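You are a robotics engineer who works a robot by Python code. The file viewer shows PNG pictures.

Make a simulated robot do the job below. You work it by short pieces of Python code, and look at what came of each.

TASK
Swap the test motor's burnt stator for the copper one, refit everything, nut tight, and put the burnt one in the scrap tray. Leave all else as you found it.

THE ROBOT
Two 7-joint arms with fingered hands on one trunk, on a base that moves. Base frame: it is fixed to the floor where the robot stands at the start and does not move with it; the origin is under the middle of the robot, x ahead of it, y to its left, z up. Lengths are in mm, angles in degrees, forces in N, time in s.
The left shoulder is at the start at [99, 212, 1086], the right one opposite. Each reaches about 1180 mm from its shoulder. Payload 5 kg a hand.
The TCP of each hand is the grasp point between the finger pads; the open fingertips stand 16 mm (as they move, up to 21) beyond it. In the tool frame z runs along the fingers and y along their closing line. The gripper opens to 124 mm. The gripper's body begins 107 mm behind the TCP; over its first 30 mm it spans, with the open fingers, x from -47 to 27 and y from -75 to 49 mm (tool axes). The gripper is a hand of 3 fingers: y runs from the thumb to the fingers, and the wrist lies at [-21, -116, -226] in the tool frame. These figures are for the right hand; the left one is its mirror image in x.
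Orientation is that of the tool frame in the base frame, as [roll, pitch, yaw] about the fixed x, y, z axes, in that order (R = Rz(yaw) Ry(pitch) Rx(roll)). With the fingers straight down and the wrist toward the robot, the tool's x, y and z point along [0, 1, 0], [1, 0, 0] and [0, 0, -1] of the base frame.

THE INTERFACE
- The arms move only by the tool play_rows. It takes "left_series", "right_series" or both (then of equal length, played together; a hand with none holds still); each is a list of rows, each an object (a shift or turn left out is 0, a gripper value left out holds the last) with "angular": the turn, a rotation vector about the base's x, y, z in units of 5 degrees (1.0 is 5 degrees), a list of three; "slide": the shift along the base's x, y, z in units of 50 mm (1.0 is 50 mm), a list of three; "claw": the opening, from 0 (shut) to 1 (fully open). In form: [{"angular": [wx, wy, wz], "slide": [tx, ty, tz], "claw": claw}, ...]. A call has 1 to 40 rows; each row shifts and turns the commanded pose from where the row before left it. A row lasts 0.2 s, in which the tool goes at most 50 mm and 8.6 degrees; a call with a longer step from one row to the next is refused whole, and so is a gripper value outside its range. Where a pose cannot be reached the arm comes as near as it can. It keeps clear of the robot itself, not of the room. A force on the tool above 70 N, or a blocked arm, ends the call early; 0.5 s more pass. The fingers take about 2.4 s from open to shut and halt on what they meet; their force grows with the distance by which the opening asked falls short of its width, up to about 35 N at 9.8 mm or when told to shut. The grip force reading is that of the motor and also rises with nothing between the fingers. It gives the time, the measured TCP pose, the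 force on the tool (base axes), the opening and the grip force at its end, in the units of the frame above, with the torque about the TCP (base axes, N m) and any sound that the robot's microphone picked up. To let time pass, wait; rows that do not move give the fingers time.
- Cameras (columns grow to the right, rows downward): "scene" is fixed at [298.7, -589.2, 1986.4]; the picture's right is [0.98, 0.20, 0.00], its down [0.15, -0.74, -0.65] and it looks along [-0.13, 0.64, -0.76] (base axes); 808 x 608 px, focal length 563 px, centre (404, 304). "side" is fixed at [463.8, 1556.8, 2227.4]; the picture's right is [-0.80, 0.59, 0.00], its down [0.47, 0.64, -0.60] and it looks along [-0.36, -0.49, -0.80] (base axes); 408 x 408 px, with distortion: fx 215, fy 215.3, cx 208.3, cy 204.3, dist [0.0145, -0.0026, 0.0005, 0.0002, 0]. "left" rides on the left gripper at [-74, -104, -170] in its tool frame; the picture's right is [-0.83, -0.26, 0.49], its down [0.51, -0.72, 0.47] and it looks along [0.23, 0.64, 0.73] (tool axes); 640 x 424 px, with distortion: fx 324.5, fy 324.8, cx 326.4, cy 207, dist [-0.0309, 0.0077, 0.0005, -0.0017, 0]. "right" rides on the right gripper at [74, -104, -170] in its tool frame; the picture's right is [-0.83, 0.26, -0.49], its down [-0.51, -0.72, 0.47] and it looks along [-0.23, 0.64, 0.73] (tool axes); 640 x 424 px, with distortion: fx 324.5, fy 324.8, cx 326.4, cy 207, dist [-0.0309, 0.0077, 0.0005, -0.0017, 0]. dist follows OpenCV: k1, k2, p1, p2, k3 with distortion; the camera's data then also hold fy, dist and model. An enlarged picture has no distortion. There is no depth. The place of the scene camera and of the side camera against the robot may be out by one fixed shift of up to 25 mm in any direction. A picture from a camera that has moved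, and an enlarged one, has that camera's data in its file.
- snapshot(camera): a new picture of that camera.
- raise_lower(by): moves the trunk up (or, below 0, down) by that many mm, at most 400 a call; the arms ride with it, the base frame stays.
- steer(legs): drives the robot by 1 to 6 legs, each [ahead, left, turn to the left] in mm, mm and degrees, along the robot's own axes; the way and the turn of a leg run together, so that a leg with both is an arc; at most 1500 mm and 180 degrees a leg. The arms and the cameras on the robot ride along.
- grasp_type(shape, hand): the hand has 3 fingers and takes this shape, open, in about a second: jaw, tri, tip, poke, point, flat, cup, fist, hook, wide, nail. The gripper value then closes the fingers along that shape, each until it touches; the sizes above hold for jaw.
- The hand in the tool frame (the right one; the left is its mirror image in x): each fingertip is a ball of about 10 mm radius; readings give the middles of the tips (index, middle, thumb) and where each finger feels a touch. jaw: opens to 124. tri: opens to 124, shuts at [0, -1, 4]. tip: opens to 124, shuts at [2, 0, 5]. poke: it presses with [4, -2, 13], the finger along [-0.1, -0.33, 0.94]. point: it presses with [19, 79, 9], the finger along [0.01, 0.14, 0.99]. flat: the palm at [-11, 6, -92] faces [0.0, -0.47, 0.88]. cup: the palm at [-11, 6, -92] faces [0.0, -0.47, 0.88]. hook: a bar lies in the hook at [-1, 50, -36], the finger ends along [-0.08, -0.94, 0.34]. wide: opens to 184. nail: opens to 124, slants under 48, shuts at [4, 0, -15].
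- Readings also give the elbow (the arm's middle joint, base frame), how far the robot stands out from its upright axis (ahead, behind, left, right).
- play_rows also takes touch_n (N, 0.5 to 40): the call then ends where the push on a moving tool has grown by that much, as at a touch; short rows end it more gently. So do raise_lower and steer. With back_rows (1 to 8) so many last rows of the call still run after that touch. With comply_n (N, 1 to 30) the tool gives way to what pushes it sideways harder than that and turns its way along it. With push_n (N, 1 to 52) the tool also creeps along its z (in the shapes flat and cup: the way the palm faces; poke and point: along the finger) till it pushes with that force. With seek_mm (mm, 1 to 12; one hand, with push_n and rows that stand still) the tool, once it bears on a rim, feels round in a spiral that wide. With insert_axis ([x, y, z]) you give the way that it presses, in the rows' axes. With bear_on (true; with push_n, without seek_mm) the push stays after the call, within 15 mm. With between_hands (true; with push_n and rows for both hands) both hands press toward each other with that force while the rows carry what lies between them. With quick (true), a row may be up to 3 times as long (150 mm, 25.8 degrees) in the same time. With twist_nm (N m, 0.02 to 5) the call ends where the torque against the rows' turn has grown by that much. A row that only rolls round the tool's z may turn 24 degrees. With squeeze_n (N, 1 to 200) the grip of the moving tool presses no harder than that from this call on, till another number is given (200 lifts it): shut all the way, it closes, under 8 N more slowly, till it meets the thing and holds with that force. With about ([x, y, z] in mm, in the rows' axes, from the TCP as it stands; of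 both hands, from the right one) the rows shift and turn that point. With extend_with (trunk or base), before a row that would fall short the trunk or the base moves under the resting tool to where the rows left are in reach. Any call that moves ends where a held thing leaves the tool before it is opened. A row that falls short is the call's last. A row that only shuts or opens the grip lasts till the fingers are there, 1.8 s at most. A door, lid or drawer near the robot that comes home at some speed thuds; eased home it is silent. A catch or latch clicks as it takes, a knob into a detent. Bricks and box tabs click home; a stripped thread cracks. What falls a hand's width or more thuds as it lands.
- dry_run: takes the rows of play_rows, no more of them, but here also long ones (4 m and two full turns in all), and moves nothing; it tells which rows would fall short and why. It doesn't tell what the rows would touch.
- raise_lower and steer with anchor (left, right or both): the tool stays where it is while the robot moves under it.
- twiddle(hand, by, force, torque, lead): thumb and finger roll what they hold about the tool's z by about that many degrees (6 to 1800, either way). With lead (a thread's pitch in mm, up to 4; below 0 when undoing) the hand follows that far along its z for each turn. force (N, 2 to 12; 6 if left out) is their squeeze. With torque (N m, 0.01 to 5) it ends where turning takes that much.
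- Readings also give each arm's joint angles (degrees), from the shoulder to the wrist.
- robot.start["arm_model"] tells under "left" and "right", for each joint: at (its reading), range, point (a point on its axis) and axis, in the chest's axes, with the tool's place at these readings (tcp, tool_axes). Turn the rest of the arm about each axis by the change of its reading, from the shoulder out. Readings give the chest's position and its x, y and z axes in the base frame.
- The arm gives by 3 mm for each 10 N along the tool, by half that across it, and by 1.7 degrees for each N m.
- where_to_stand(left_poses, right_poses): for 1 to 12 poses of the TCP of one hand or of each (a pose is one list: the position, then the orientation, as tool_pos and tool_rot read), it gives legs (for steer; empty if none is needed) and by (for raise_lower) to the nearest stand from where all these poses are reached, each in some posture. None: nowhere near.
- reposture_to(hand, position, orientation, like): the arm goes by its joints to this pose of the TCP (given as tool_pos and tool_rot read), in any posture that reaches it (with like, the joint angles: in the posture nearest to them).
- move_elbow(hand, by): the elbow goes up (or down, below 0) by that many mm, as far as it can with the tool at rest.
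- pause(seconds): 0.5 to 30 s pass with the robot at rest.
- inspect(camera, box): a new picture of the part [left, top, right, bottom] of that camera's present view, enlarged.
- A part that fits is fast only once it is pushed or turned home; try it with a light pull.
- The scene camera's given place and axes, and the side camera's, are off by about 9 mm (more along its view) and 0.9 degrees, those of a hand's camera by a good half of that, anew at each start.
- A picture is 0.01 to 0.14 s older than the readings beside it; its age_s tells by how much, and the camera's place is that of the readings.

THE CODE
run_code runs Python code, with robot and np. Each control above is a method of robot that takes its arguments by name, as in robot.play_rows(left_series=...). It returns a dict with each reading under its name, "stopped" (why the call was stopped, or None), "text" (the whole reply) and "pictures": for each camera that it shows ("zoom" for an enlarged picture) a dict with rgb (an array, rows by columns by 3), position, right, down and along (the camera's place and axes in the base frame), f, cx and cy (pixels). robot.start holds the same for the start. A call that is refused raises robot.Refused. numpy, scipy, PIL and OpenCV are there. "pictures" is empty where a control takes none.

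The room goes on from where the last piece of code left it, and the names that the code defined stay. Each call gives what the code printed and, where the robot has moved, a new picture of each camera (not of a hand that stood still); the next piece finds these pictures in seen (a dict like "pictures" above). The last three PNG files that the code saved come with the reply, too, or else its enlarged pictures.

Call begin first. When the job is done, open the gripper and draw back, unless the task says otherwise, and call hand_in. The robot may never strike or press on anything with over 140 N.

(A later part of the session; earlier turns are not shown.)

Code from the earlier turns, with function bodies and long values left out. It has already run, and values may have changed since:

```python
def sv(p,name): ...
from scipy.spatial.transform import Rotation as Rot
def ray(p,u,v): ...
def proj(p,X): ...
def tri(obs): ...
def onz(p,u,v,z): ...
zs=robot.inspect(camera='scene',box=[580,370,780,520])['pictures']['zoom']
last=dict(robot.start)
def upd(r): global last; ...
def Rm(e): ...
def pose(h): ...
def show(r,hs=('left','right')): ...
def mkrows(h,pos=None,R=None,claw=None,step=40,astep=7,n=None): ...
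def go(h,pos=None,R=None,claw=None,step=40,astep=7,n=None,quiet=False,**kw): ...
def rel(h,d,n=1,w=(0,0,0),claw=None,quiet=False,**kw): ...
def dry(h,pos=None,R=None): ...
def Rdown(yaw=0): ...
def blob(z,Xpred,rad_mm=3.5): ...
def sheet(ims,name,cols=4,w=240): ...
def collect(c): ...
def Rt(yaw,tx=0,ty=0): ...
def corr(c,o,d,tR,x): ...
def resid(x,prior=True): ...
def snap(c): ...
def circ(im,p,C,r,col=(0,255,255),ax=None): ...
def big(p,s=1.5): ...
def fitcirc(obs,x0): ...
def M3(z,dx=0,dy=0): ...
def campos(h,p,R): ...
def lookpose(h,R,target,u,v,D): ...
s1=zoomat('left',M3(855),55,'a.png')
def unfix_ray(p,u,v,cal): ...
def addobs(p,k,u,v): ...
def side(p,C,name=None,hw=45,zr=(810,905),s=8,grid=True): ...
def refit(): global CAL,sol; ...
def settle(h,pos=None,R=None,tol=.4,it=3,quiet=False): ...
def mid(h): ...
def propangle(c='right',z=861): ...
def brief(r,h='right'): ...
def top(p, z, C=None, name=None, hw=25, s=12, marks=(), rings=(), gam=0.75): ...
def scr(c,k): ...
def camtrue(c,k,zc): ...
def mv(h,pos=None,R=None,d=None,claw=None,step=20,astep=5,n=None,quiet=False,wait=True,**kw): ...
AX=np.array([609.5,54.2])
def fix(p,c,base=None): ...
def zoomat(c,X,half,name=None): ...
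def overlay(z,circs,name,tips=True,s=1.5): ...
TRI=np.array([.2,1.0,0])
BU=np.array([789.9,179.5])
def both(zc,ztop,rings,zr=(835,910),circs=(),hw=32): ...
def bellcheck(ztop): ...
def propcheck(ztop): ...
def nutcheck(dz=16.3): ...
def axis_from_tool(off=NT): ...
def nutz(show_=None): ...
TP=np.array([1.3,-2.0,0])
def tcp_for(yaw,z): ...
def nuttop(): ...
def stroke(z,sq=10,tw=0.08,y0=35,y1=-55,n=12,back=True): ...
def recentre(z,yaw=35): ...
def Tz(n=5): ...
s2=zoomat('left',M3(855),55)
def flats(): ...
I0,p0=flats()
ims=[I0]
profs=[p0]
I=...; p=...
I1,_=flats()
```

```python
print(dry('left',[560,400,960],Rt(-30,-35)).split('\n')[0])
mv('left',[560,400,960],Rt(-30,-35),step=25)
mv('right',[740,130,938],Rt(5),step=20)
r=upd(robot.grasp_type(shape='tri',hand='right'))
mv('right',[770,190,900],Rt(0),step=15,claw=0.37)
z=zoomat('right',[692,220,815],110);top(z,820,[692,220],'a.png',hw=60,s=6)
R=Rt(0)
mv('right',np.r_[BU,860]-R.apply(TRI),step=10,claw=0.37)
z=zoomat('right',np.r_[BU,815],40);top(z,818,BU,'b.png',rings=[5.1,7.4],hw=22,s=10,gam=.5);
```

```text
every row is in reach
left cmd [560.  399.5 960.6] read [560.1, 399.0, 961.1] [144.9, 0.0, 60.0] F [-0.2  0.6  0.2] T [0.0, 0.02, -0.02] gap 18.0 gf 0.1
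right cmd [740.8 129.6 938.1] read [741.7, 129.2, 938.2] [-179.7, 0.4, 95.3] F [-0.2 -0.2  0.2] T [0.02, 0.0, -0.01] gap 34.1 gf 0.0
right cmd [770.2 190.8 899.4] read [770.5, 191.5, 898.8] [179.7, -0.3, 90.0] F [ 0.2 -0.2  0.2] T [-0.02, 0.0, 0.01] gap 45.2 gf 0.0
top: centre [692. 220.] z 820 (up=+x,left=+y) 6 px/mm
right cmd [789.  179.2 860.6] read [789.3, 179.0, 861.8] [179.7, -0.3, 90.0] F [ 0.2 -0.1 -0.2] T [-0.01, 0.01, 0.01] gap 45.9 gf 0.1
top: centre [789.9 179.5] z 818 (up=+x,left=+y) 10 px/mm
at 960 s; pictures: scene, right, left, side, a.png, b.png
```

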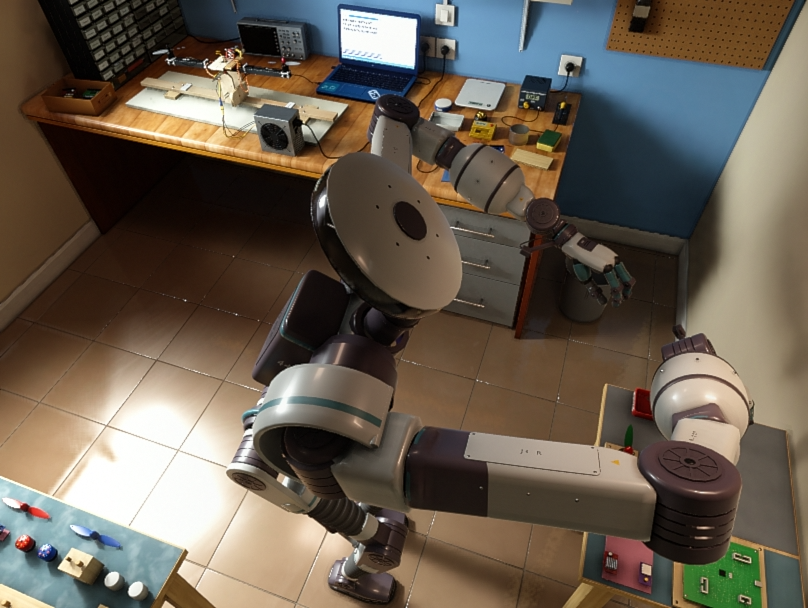

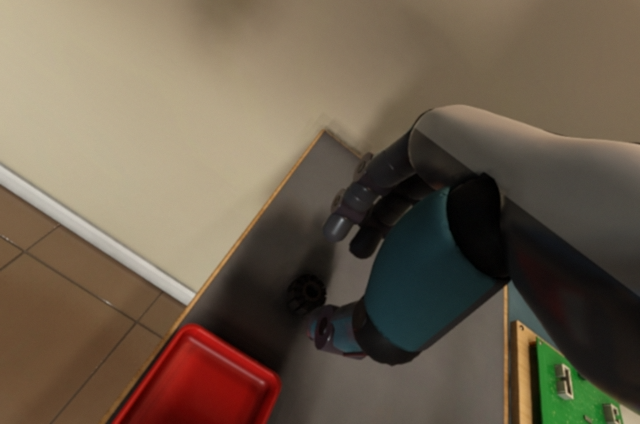

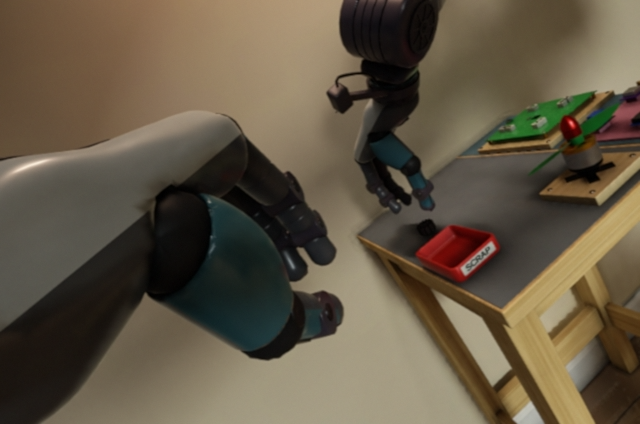

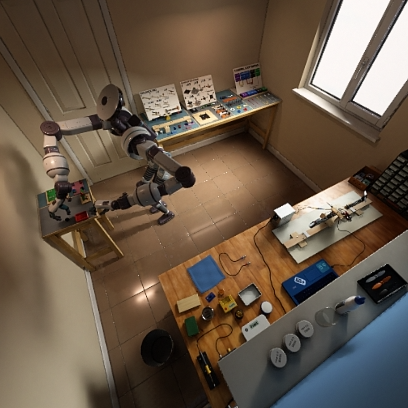

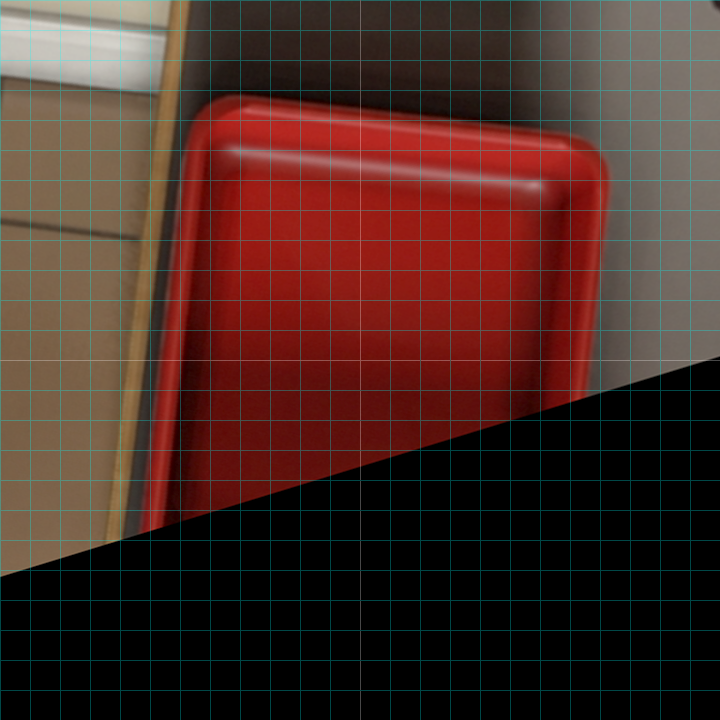

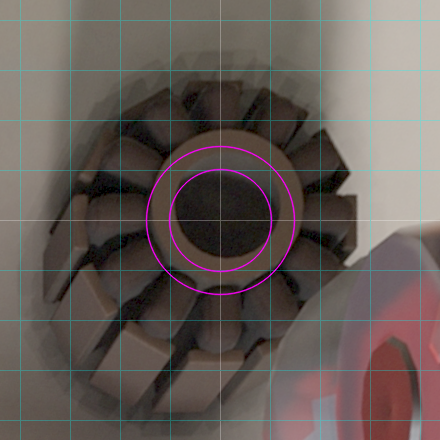

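```python
BU=np.array([790.8,178.8]);R=Rt(0)
mv('right',np.r_[BU,830]-R.apply(TRI),step=8,claw=0.34)
mv('right',np.r_[BU,818.3]-R.apply(TRI),step=3,touch_n=2)
mv('right',n=9,claw=0.0,squeeze_n=11)
mv('right',d=[0,0,16],n=4)
mv('right',d=[0,0,40],step=12)
mv('right',[690,218,874],Rt(-6.5),step=14)
mv('right',[690,218,848],step=8)
p=snap('right');z=zoomat('right',[688,219,815],120);top(z,820,[688,219],'a.png',hw=60,s=6)
z=zoomat('left',[688,219,825],50,'b.png')
z=zoomat('scene',[688,219,825],50,'c.png')
```

```text
right cmd [789.9 178.7 830. ] read [790.2, 178.8, 829.9] [179.8, -0.2, 89.9] F [ 0.   0.1 -0.1] T [-0.01, -0.02, 0.02] gap 44.0 gf 0.1
right cmd [789.8 178.8 818.3] read [789.7, 179.5, 818.3] [179.8, -0.2, 89.9] F [0.  0.1 0.3] T [0.03, 0.0, -0.01] gap 44.0 gf 0.0
right cmd [789.8 178.9 818.3] read [789.7, 179.6, 818.1] [179.8, -0.2, 89.9] F [ 0.2  0.2 -0.2] T [0.0, -0.05, 0.0] gap 22.1 gf 10.3
    tips [[12.1, 18.3, 4.8], [-11.7, 18.2, 4.8], [-0.7, -22.6, 4.2]] touch [[6.8, 12.1, 5.3], [-7.4, 12.1, 3.9], [1.4, -13.6, 2.8]]
right cmd [789.7 178.9 834.2] read [789.2, 178.8, 833.9] [179.8, -0.2, 89.9] F [0.1 0.  0.2] T [0.01, 0.0, 0.04] gap 19.9 gf 10.7
    tips [[12.1, 18.3, 4.8], [-11.7, 18.2, 4.8], [-0.7, -22.6, 4.2]] touch [[6.7, 12.1, 5.4], [-7.4, 12.1, 5.5], [0.5, -13.7, 3.0]]
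right cmd [789.6 178.6 874.2] read [789.2, 177.2, 874.1] [179.8, -0.2, 89.9] F [ 0.3 -0.1 -0.2] T [0.02, 0.04, -0.02] gap 19.9 gf 11.4
    tips [[12.1, 18.3, 4.8], [-11.7, 18.2, 4.8], [-0.7, -22.6, 4.2]] touch [[7.1, 12.9, 5.1], [-7.5, 12.0, 4.4], [1.3, -14.4, 2.4]]
right cmd [690.9 218.5 874.1] read [691.8, 219.0, 874.2] [-180.0, 0.3, 83.4] F [ 0.3  0.2 -0.4] T [-0.02, -0.03, -0.01] gap 19.9 gf 10.6
    tips [[12.1, 18.3, 4.8], [-11.7, 18.2, 4.8], [-0.7, -22.6, 4.2]] touch [[6.2, 12.6, 5.2], [-8.5, 11.9, 5.2], [1.2, -13.6, 3.4]]
right cmd [690.3 217.6 848.4] read [690.8, 216.7, 849.3] [-180.0, 0.4, 83.4] F [-0.2 -0.  -0.8] T [-0.02, 0.02, 0.04] gap 19.6 gf 11.5
    tips [[13.6, 17.9, 5.6], [-13.2, 17.8, 4.6], [-0.7, -22.6, 4.2]] touch [[7.4, 12.0, 6.0], [-8.0, 12.3, 5.3], [1.3, -14.3, 2.9]]
top: centre [688. 219.] z 820 (up=+x,left=+y) 6 px/mm
Traceback (most recent call last):
  File "code88", line 11, in <module>
    z=zoomat('scene',[688,219,825],50,'c.png')
  File "code34", line 21, in zoomat
    b=robot.snapshot(camera=c)['pictures'][c];p=fix(b,c);u,v=proj(p,X)
                                                ~~~^^^^^
  File "code34", line 10, in fix
    tp,tR=pose(c);q=CAL[:6] if c=='right' else CAL[6:12]
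          ~~~~^^^
  File "code3", line 8, in pose
    def pose(h): return np.array(last[h+'_tool_pos'],float),Rm(last[h+'_tool_rot'])
                                 ~~~~^^^^^^^^^^^^^^^
KeyError: 'scene_tool_pos'
at 976 s; pictures: scene, right, side, a.png, b.png
```

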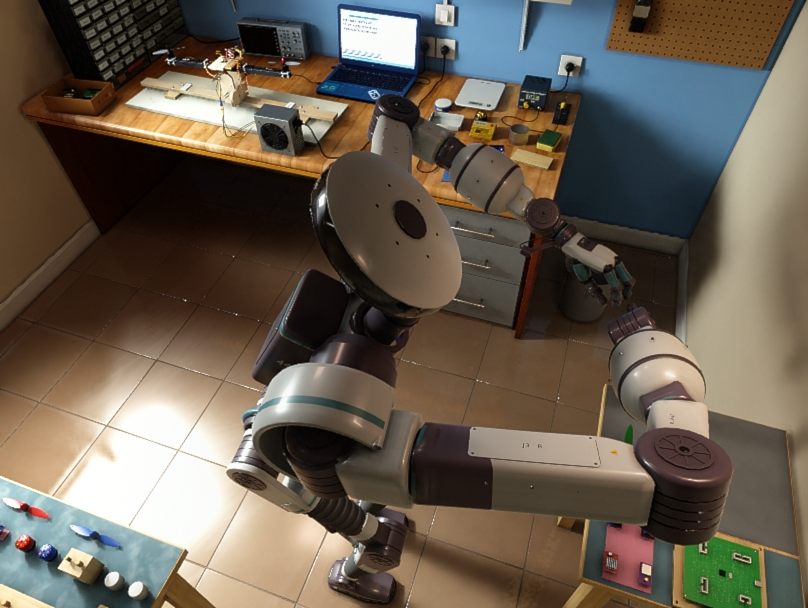

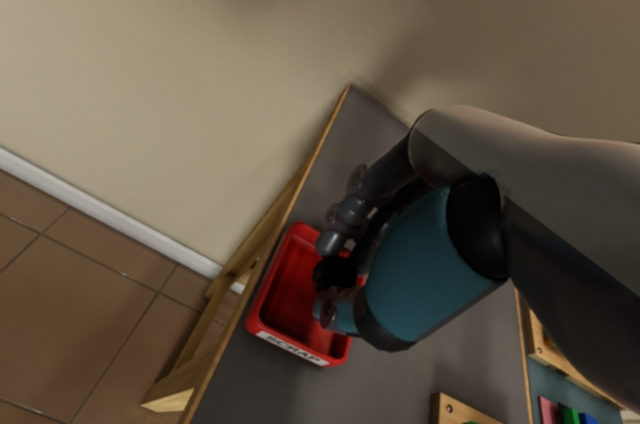

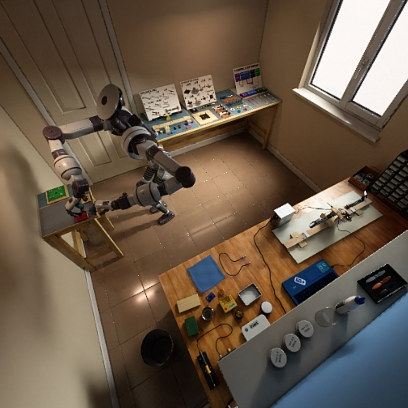

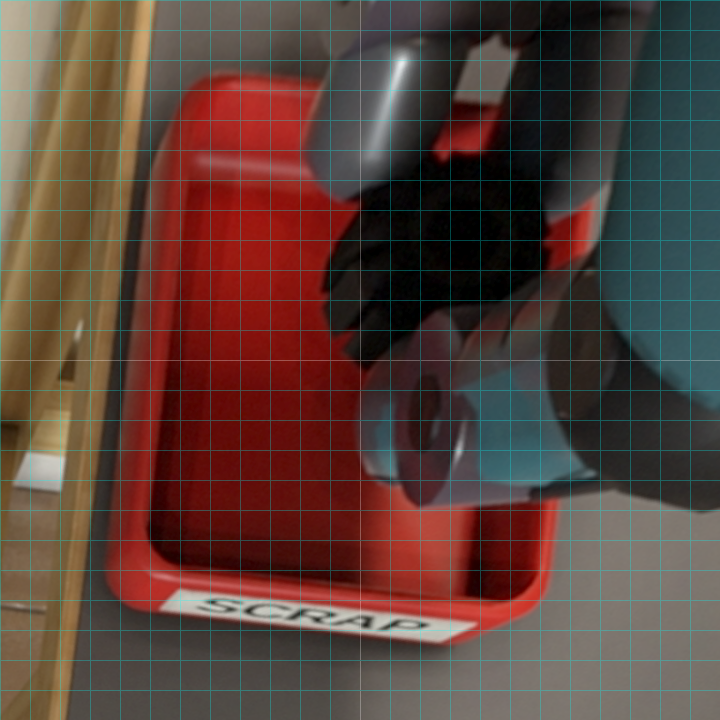

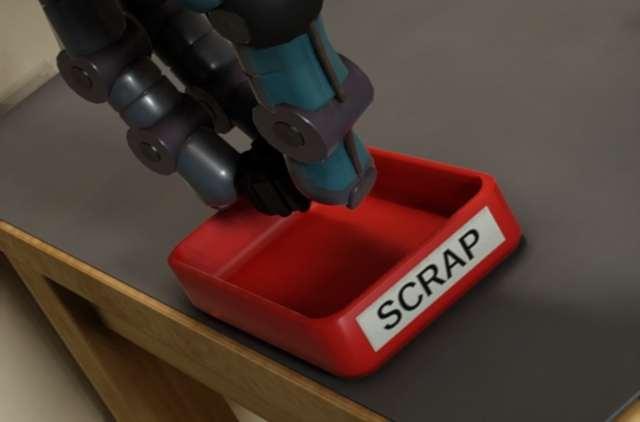

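```python
mv('right',[692,218,836],step=4,touch_n=2)
r=mv('right',[692,218,815],step=1.3,touch_n=1.5)
z=zoomat('left',[690,219,825],50,'b.png')
```

```text
right cmd [691.7 218.1 835.8] read [690.7, 218.3, 835.1] [-180.0, 0.4, 83.4] F [ 0.3 -0.1 -0.3] T [-0.01, -0.03, -0.02] gap 19.6 gf 10.5
    tips [[13.6, 17.9, 5.6], [-13.2, 17.8, 4.6], [-0.7, -22.6, 4.2]] touch [[8.4, 11.8, 4.6], [-7.9, 11.4, 5.2], [0.2, -13.9, 2.8]]
right cmd [691.6 218.4 826.5] read [691.6, 218.4, 826.5] [-180.0, 0.4, 83.4] F [ 0.1  0.2 -0. ] T [-0.04, -0.04, 0.01] gap 20.2 gf 11.9
   STOP stopped in row 11 (right hand): the force on the tool changed by as much as was asked; the commanded pose now lies on the row's line, as far along as the tool got
    tips [[13.4, 18.5, 4.3], [-13.2, 17.8, 4.6], [-0.7, -22.6, 4.2]] touch [[8.6, 11.3, 4.1], [-8.4, 12.1, 5.1], [1.4, -14.0, 3.1]]
at 981 s; pictures: scene, right, side, b.png
```

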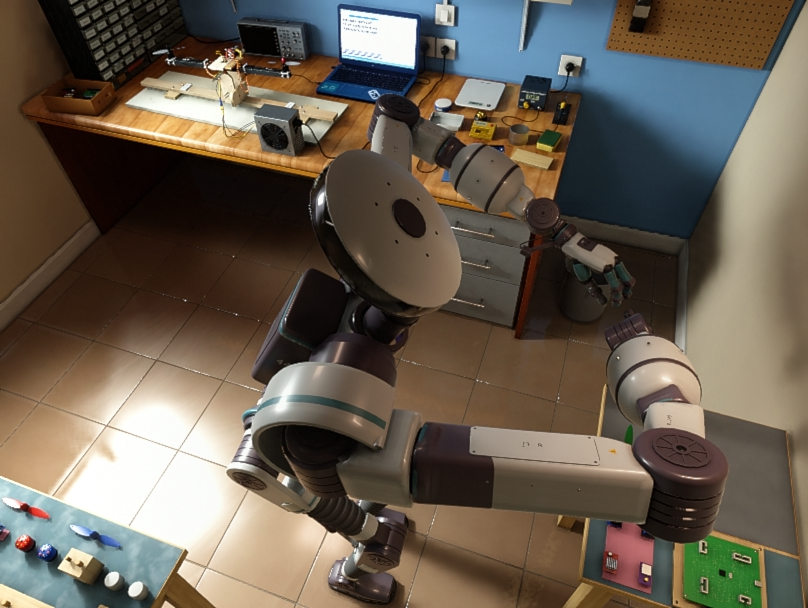

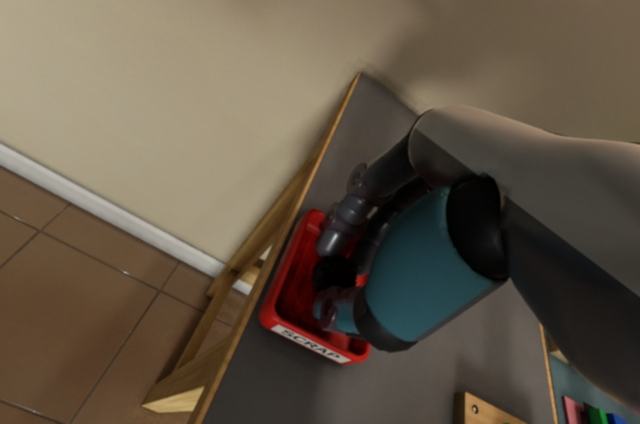

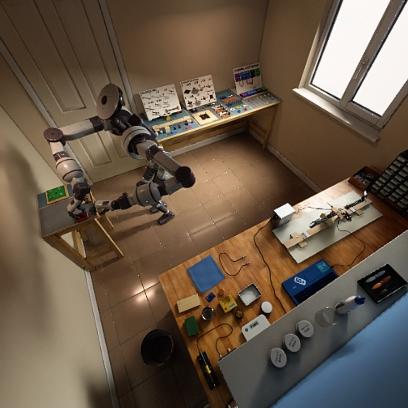

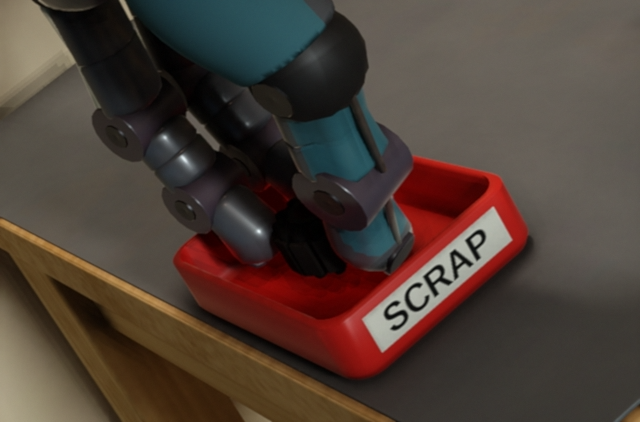

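```python
r=mv('right',d=[0,0,-10],n=12,touch_n=2.5)
z=zoomat('left',[690,219,825],50,'b.png')
```

```text
right cmd [691.5 218.5 826.5] read [691.5, 218.5, 826.5] [-179.9, -0.1, 83.2] F [-0.2 -0.   0.3] T [-0.02, -0.02, 0.02] gap 20.2 gf 11.0
   STOP stopped in row 3 (right hand): the force on the tool changed by as much as was asked; the commanded pose now lies on the row's line, as far along as the tool got
    tips [[13.4, 18.5, 4.3], [-13.2, 17.8, 4.6], [-0.7, -22.6, 4.2]] touch [[8.3, 12.3, 4.2], [-8.4, 11.9, 4.7], [0.5, -13.5, 3.1]]
at 982 s; pictures: scene, side, b.png
```

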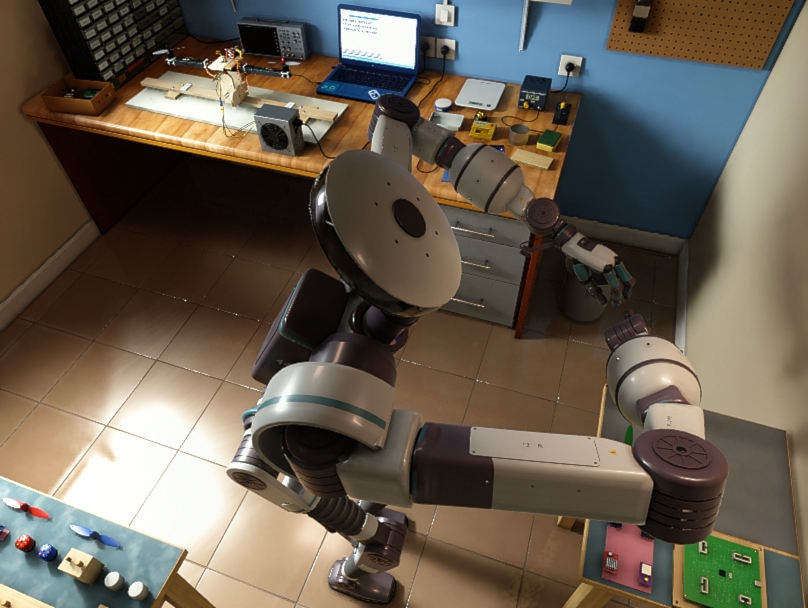

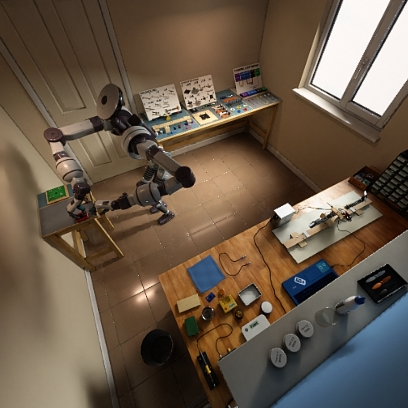

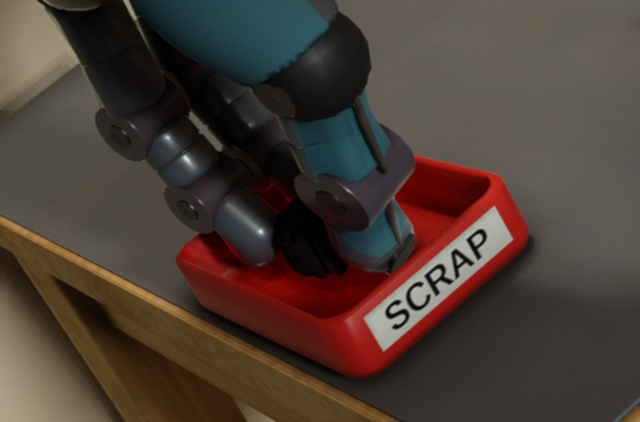

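```python
mv('right',d=[0,0,-1.3],n=3)
Fs=[];Ts=[]
for i in range(6):
    r=upd(robot.pause(seconds=.5));Fs.append(r['right_mean force']);Ts.append(r['right_torque'])
F=np.mean(Fs,0);T=np.mean(Ts,0);print(F,T,'contact offset x,y mm',-T[1]/F[2]*1000,T[0]/F[2]*1000)
z=zoomat('left',[690,219,820],36);overlay(z,[],'b.png',tips=False)
```

```text
right cmd [691.6 218.1 825.1] read [691.7, 217.9, 826.0] [179.8, 0.0, 83.3] F [-0.2  1.   3.5] T [-0.05, -0.16, 0.02] gap 20.2 gf 11.2
    tips [[13.4, 18.5, 4.3], [-12.9, 16.4, 5.6], [-0.7, -22.6, 4.2]] touch [[8.3, 11.7, 4.8], [-7.6, 12.4, 6.0], [0.9, -14.0, 3.5]]
[-0.48  0.78  3.69] [-0.06 -0.15  0.02] contact offset x,y mm 40.6871609403255 -15.822784810126583
at 986 s; pictures: scene, side, b.png
```

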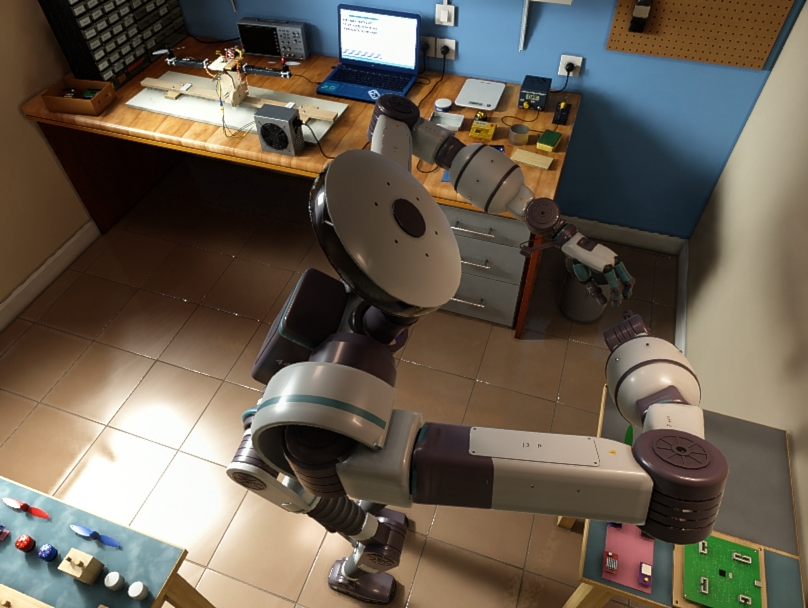

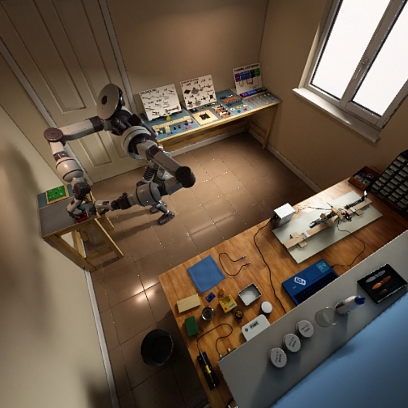

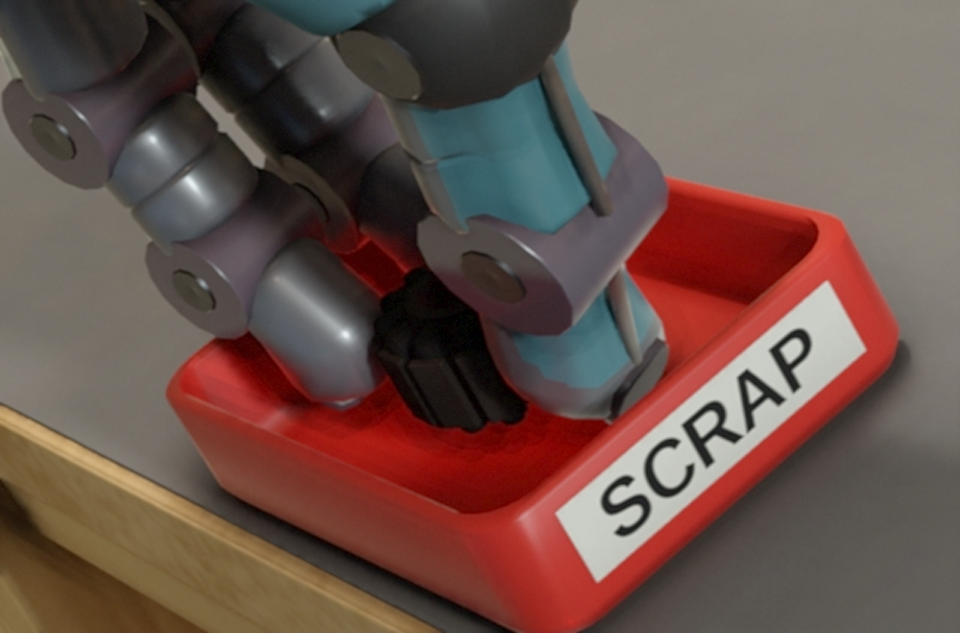

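```python
mv('right',d=[0,0,3],n=2)
mv('right',d=[-4.5,1.5,0],n=3,touch_n=2)
r=mv('right',d=[0,0,-11],n=14,touch_n=1.8)
z=zoomat('left',[690,219,820],36);overlay(z,[],'b.png',tips=False)
```

```text
right cmd [691.5 218.  827.9] read [691.4, 217.6, 827.5] [179.9, -0.1, 83.4] F [-0.   0.2 -0.8] T [0.02, 0.0, -0.02] gap 20.2 gf 11.7
    tips [[13.4, 18.5, 4.3], [-12.9, 17.7, 4.9], [-0.7, -22.6, 4.2]] touch [[8.1, 11.9, 4.7], [-8.8, 11.7, 5.1], [1.9, -14.5, 2.6]]
right cmd [686.9 219.3 827.6] read [686.4, 218.7, 826.7] [179.9, -0.1, 83.4] F [-0.5 -0.1 -0.4] T [0.02, 0.02, -0.01] gap 20.2 gf 11.6
    tips [[13.4, 18.5, 4.3], [-12.9, 17.7, 4.9], [-0.7, -22.6, 4.2]] touch [[7.6, 11.5, 4.3], [-8.5, 12.7, 5.0], [0.9, -14.1, 3.7]]
right cmd [687.8 219.  820.6] read [687.8, 219.0, 820.6] [-180.0, -0.1, 83.3] F [-0.  -0.1  0.6] T [0.01, -0.02, 0.0] gap 20.2 gf 11.2
   STOP stopped in row 9 (right hand): the force on the tool changed by as much as was asked; the commanded pose now lies on the row's line, as far along as the tool got
    tips [[13.4, 18.5, 4.3], [-12.9, 16.8, 5.4], [-0.7, -22.6, 4.2]] touch [[8.9, 11.9, 3.8], [-7.5, 12.0, 4.1], [1.5, -15.3, 2.8]]
at 992 s; pictures: scene, right, side, b.png
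```

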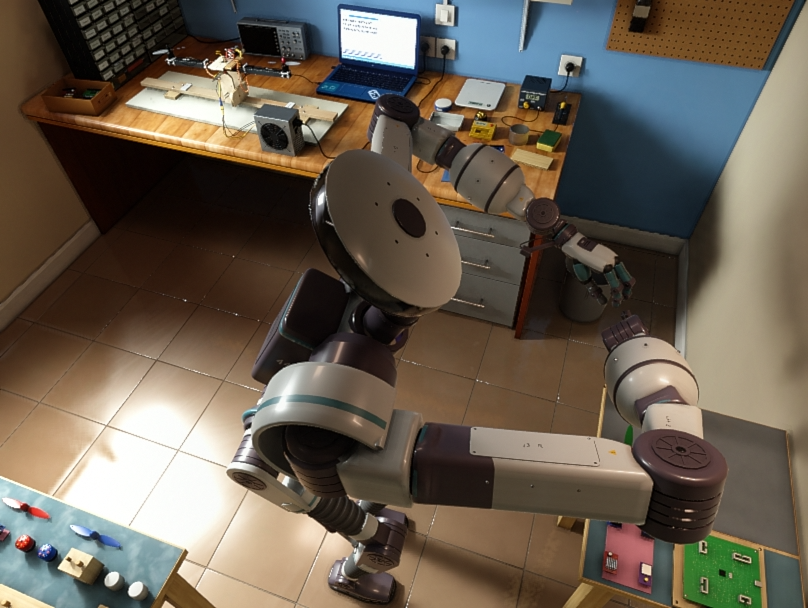

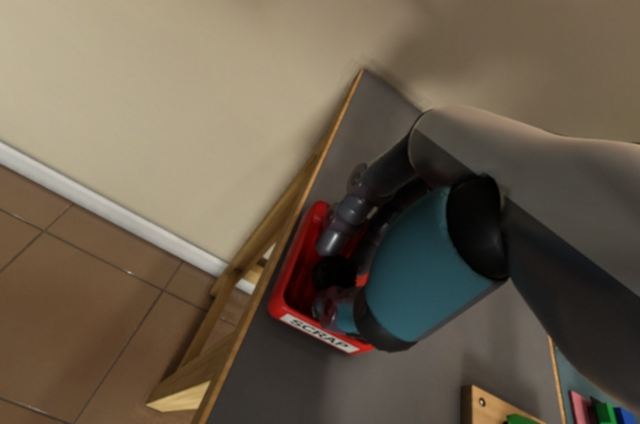

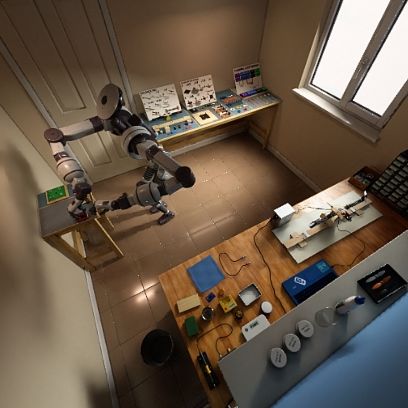

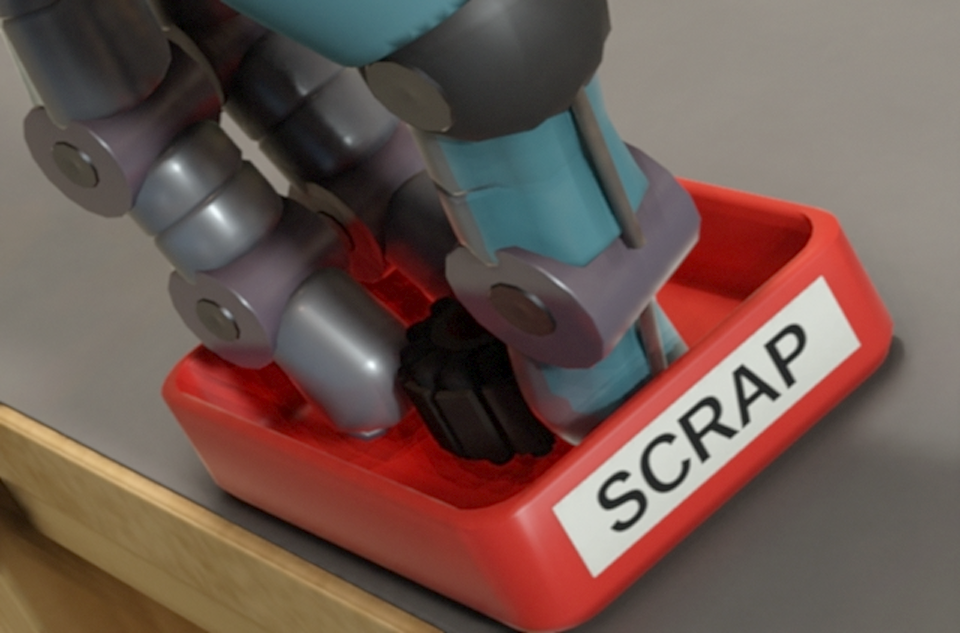

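```python
mv('right',d=[0,0,.6],n=1,quiet=True)
mv('right',n=4,claw=0.225)
mv('right',d=[0,0,7],n=4)
mv('right',n=2,claw=0.26)
mv('right',d=[0,0,25],n=5)
mv('right',d=[0,0,70],step=15)
z=zoomat('left',[690,219,820],40);overlay(z,[],'b.png',tips=False,s=1.2)
```

```text
right cmd [687.3 218.9 821.6] read [686.2, 218.6, 824.7] [179.8, 0.0, 83.2] F [ 1.  -0.4  5.2] T [-0.07, -0.14, 0.0] gap 27.8 gf 0.1
    tips [[12.5, 22.5, 4.8], [-12.2, 20.5, 5.8], [-0.5, -24.6, 3.3]] touch [None, [-12.5, 42.6, 2.9], [-0.5, -36.7, 2.5]]
right cmd [687.4 218.7 828.7] read [687.9, 218.3, 828.9] [-179.9, -0.2, 83.4] F [0.  0.1 0.2] T [-0.01, 0.0, -0.02] gap 27.9 gf 0.1
right cmd [687.5 218.7 828.8] read [687.7, 218.4, 829.2] [180.0, -0.2, 83.4] F [-0.3  0.   0.7] T [-0.02, 0.01, 0.02] gap 31.2 gf 0.0
    tips [[12.0, 24.7, 4.4], [-12.3, 26.3, 4.2], [-0.2, -27.4, 4.7]] touch [None, [-11.6, 39.4, 6.9], None]
right cmd [687.3 218.7 853.6] read [686.5, 218.8, 852.6] [180.0, -0.1, 83.2] F [-0.1 -0.4 -0. ] T [-0.02, 0.01, -0.02] gap 31.3 gf 0.0
right cmd [687.3 219.1 923.1] read [687.2, 219.5, 922.5] [180.0, -0.2, 83.4] F [-0.2 -0.1 -0. ] T [0.03, -0.01, 0.02] gap 31.3 gf 0.0
at 1003 s; pictures: scene, right, side, b.png
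```

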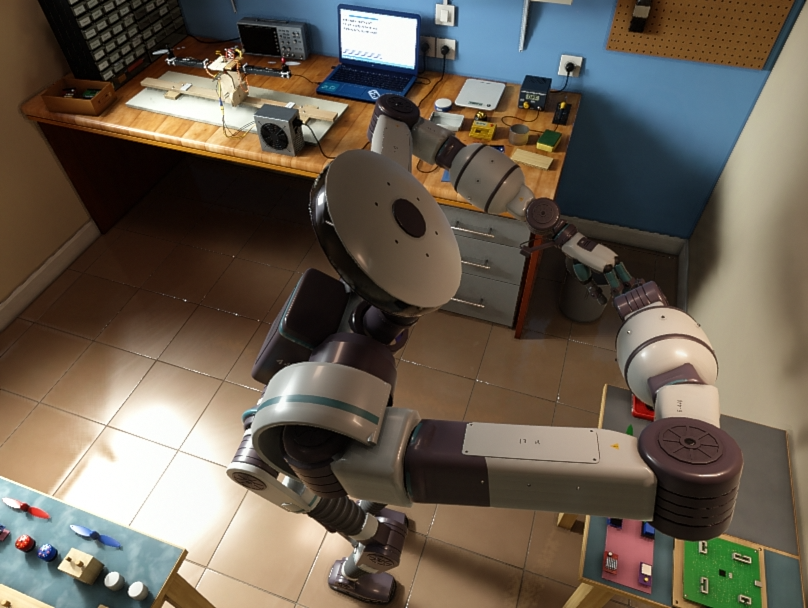

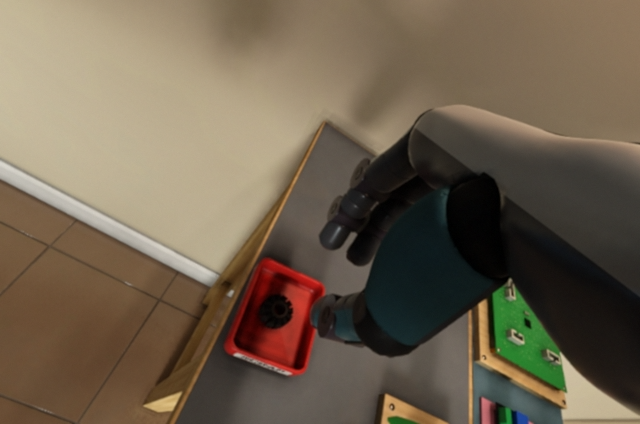

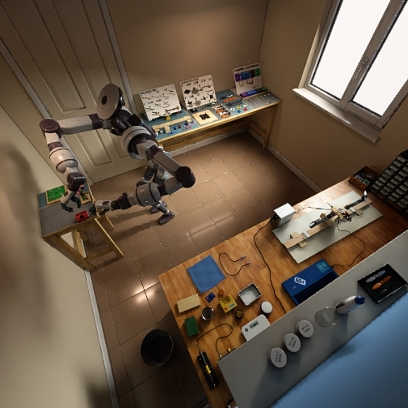

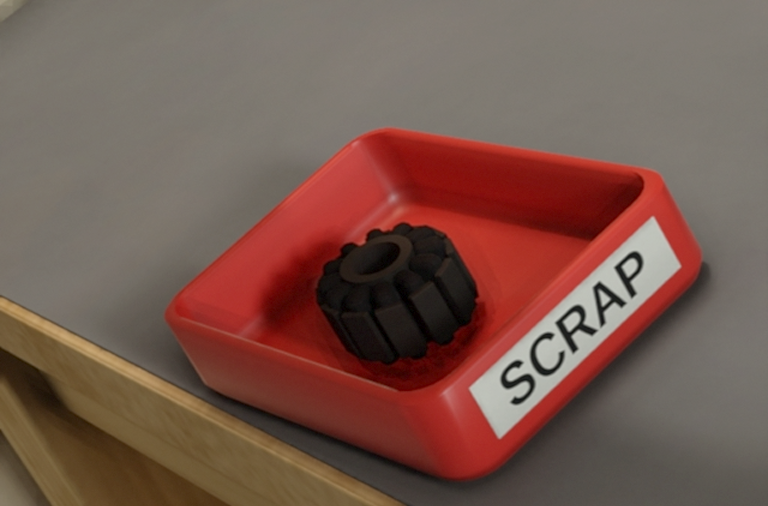

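```python
mv('right',d=[0,0,80],step=20)
mv('right',[600,-210,1040],Rt(0),step=30,claw=1.0)
mv('left',[570,290,1040],Rt(0),step=25,claw=1.0)
upd(robot.grasp_type(shape='jaw',hand='right'));r=upd(robot.pause(seconds=2));show(r)
zf=robot.inspect(camera='scene',box=[580,370,780,520])['pictures']['zoom']
sheet([zs['rgb'],zf['rgb']],'a.png',2,600)
z=zoomat('left',[640,110,830],95,'b.png')
```

```text
right cmd [ 686.8  218.8 1004. ] read [686.3, 218.6, 1005.0] [180.0, -0.1, 83.4] F [ 0.1  0.2 -0.1] T [0.02, 0.01, 0.01] gap 31.3 gf 0.1
right cmd [ 597.  -209.1 1042.9] read [597.0, -209.1, 1042.9] [-179.9, 0.2, 89.8] F [-0.2 -0.1  0.2] T [-0.05, -0.02, -0.04] gap 113.9 gf 0.0
left cmd [ 567.4  332.5 1009.8] read [567.4, 332.5, 1009.8] [165.9, 2.2, 78.2] F [0.2 0.1 0.1] T [0.01, 0.01, 0.0] gap 115.7 gf 0.0
    ['left hand out of reach, approached as far as the arm can: row 7 (row 7: joint 6, 7 at its end (1 is at the shoulder); short by 13.0 mm and 4.0 degrees)']
t 1019.8 stopped None
  left pos [567.4, 332.5, 1009.8] rot [165.9, 2.2, 78.2] F [-0.1, 0.4, -0.2] T [0.0, 0.02, 0.0] gap 115.7 gf 0.0
  right pos [597.0, -209.0, 1042.8] rot [-179.9, 0.2, 89.8] F [-0.4, 0.0, 0.0] T [0.02, -0.01, -0.01] gap 115.6 gf 0.1
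at 1022 s; pictures: scene, right, left, side, a.png, b.png
```

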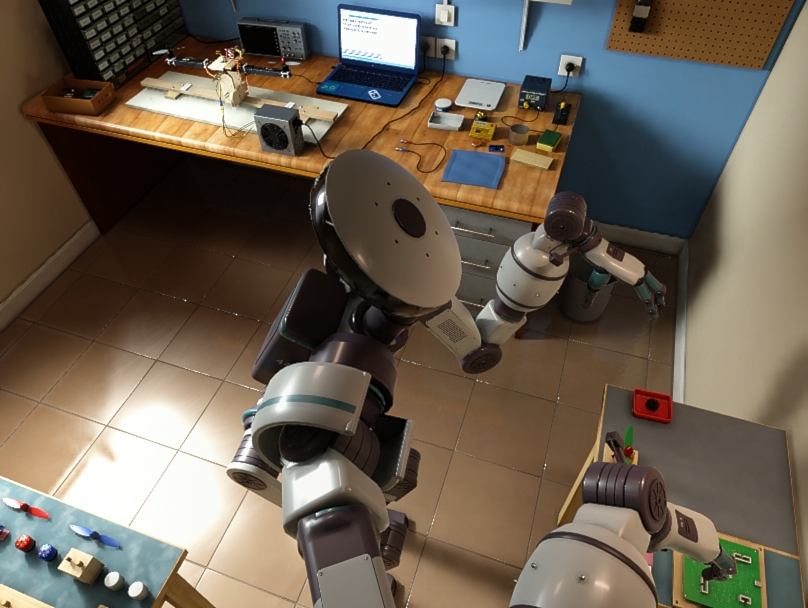

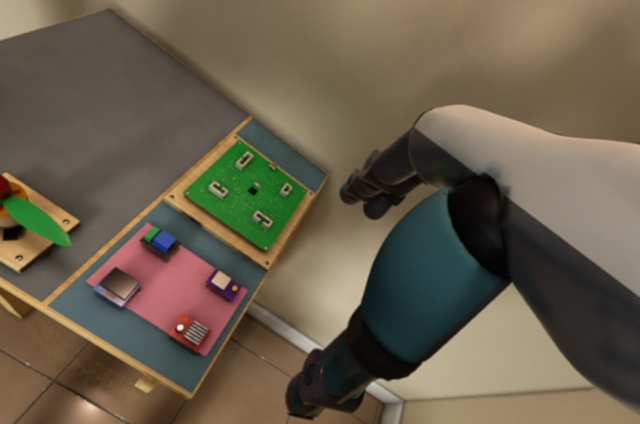

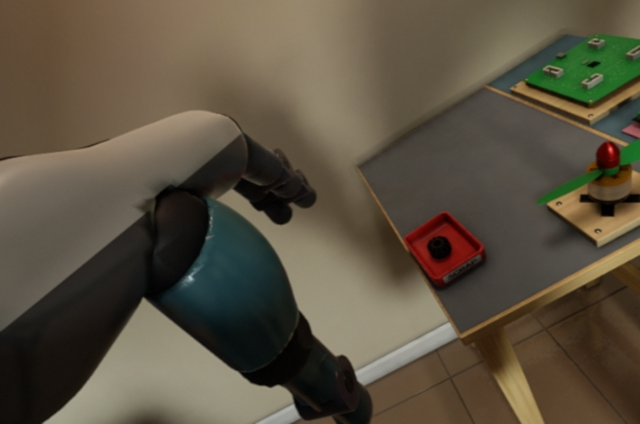

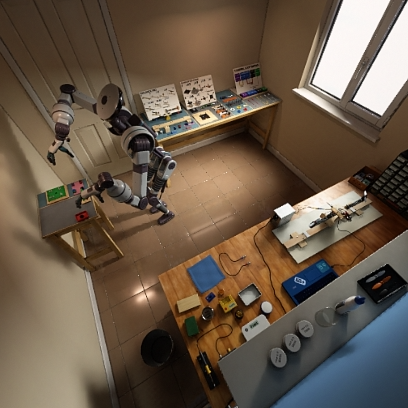

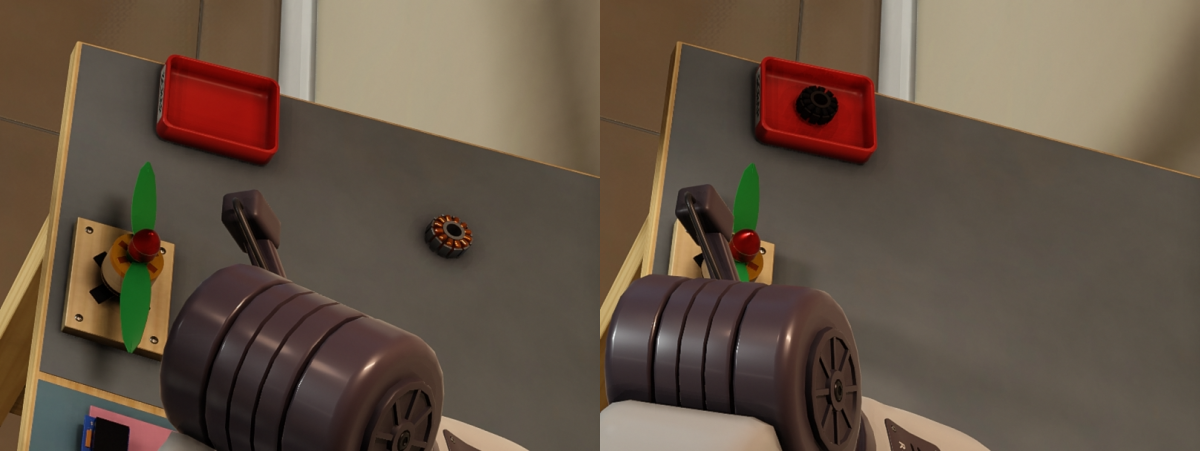

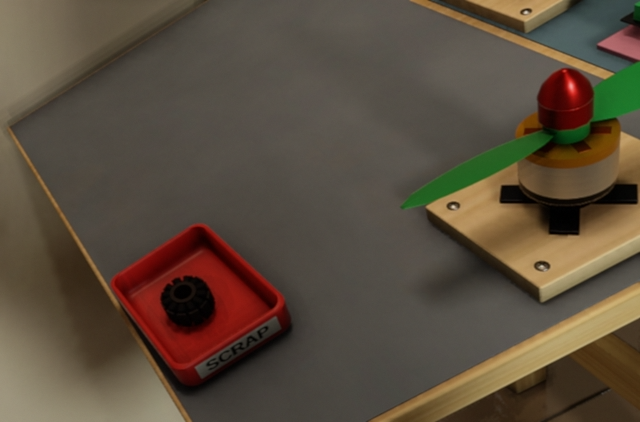

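Request:
hand_in()

```text
Handed in.
```

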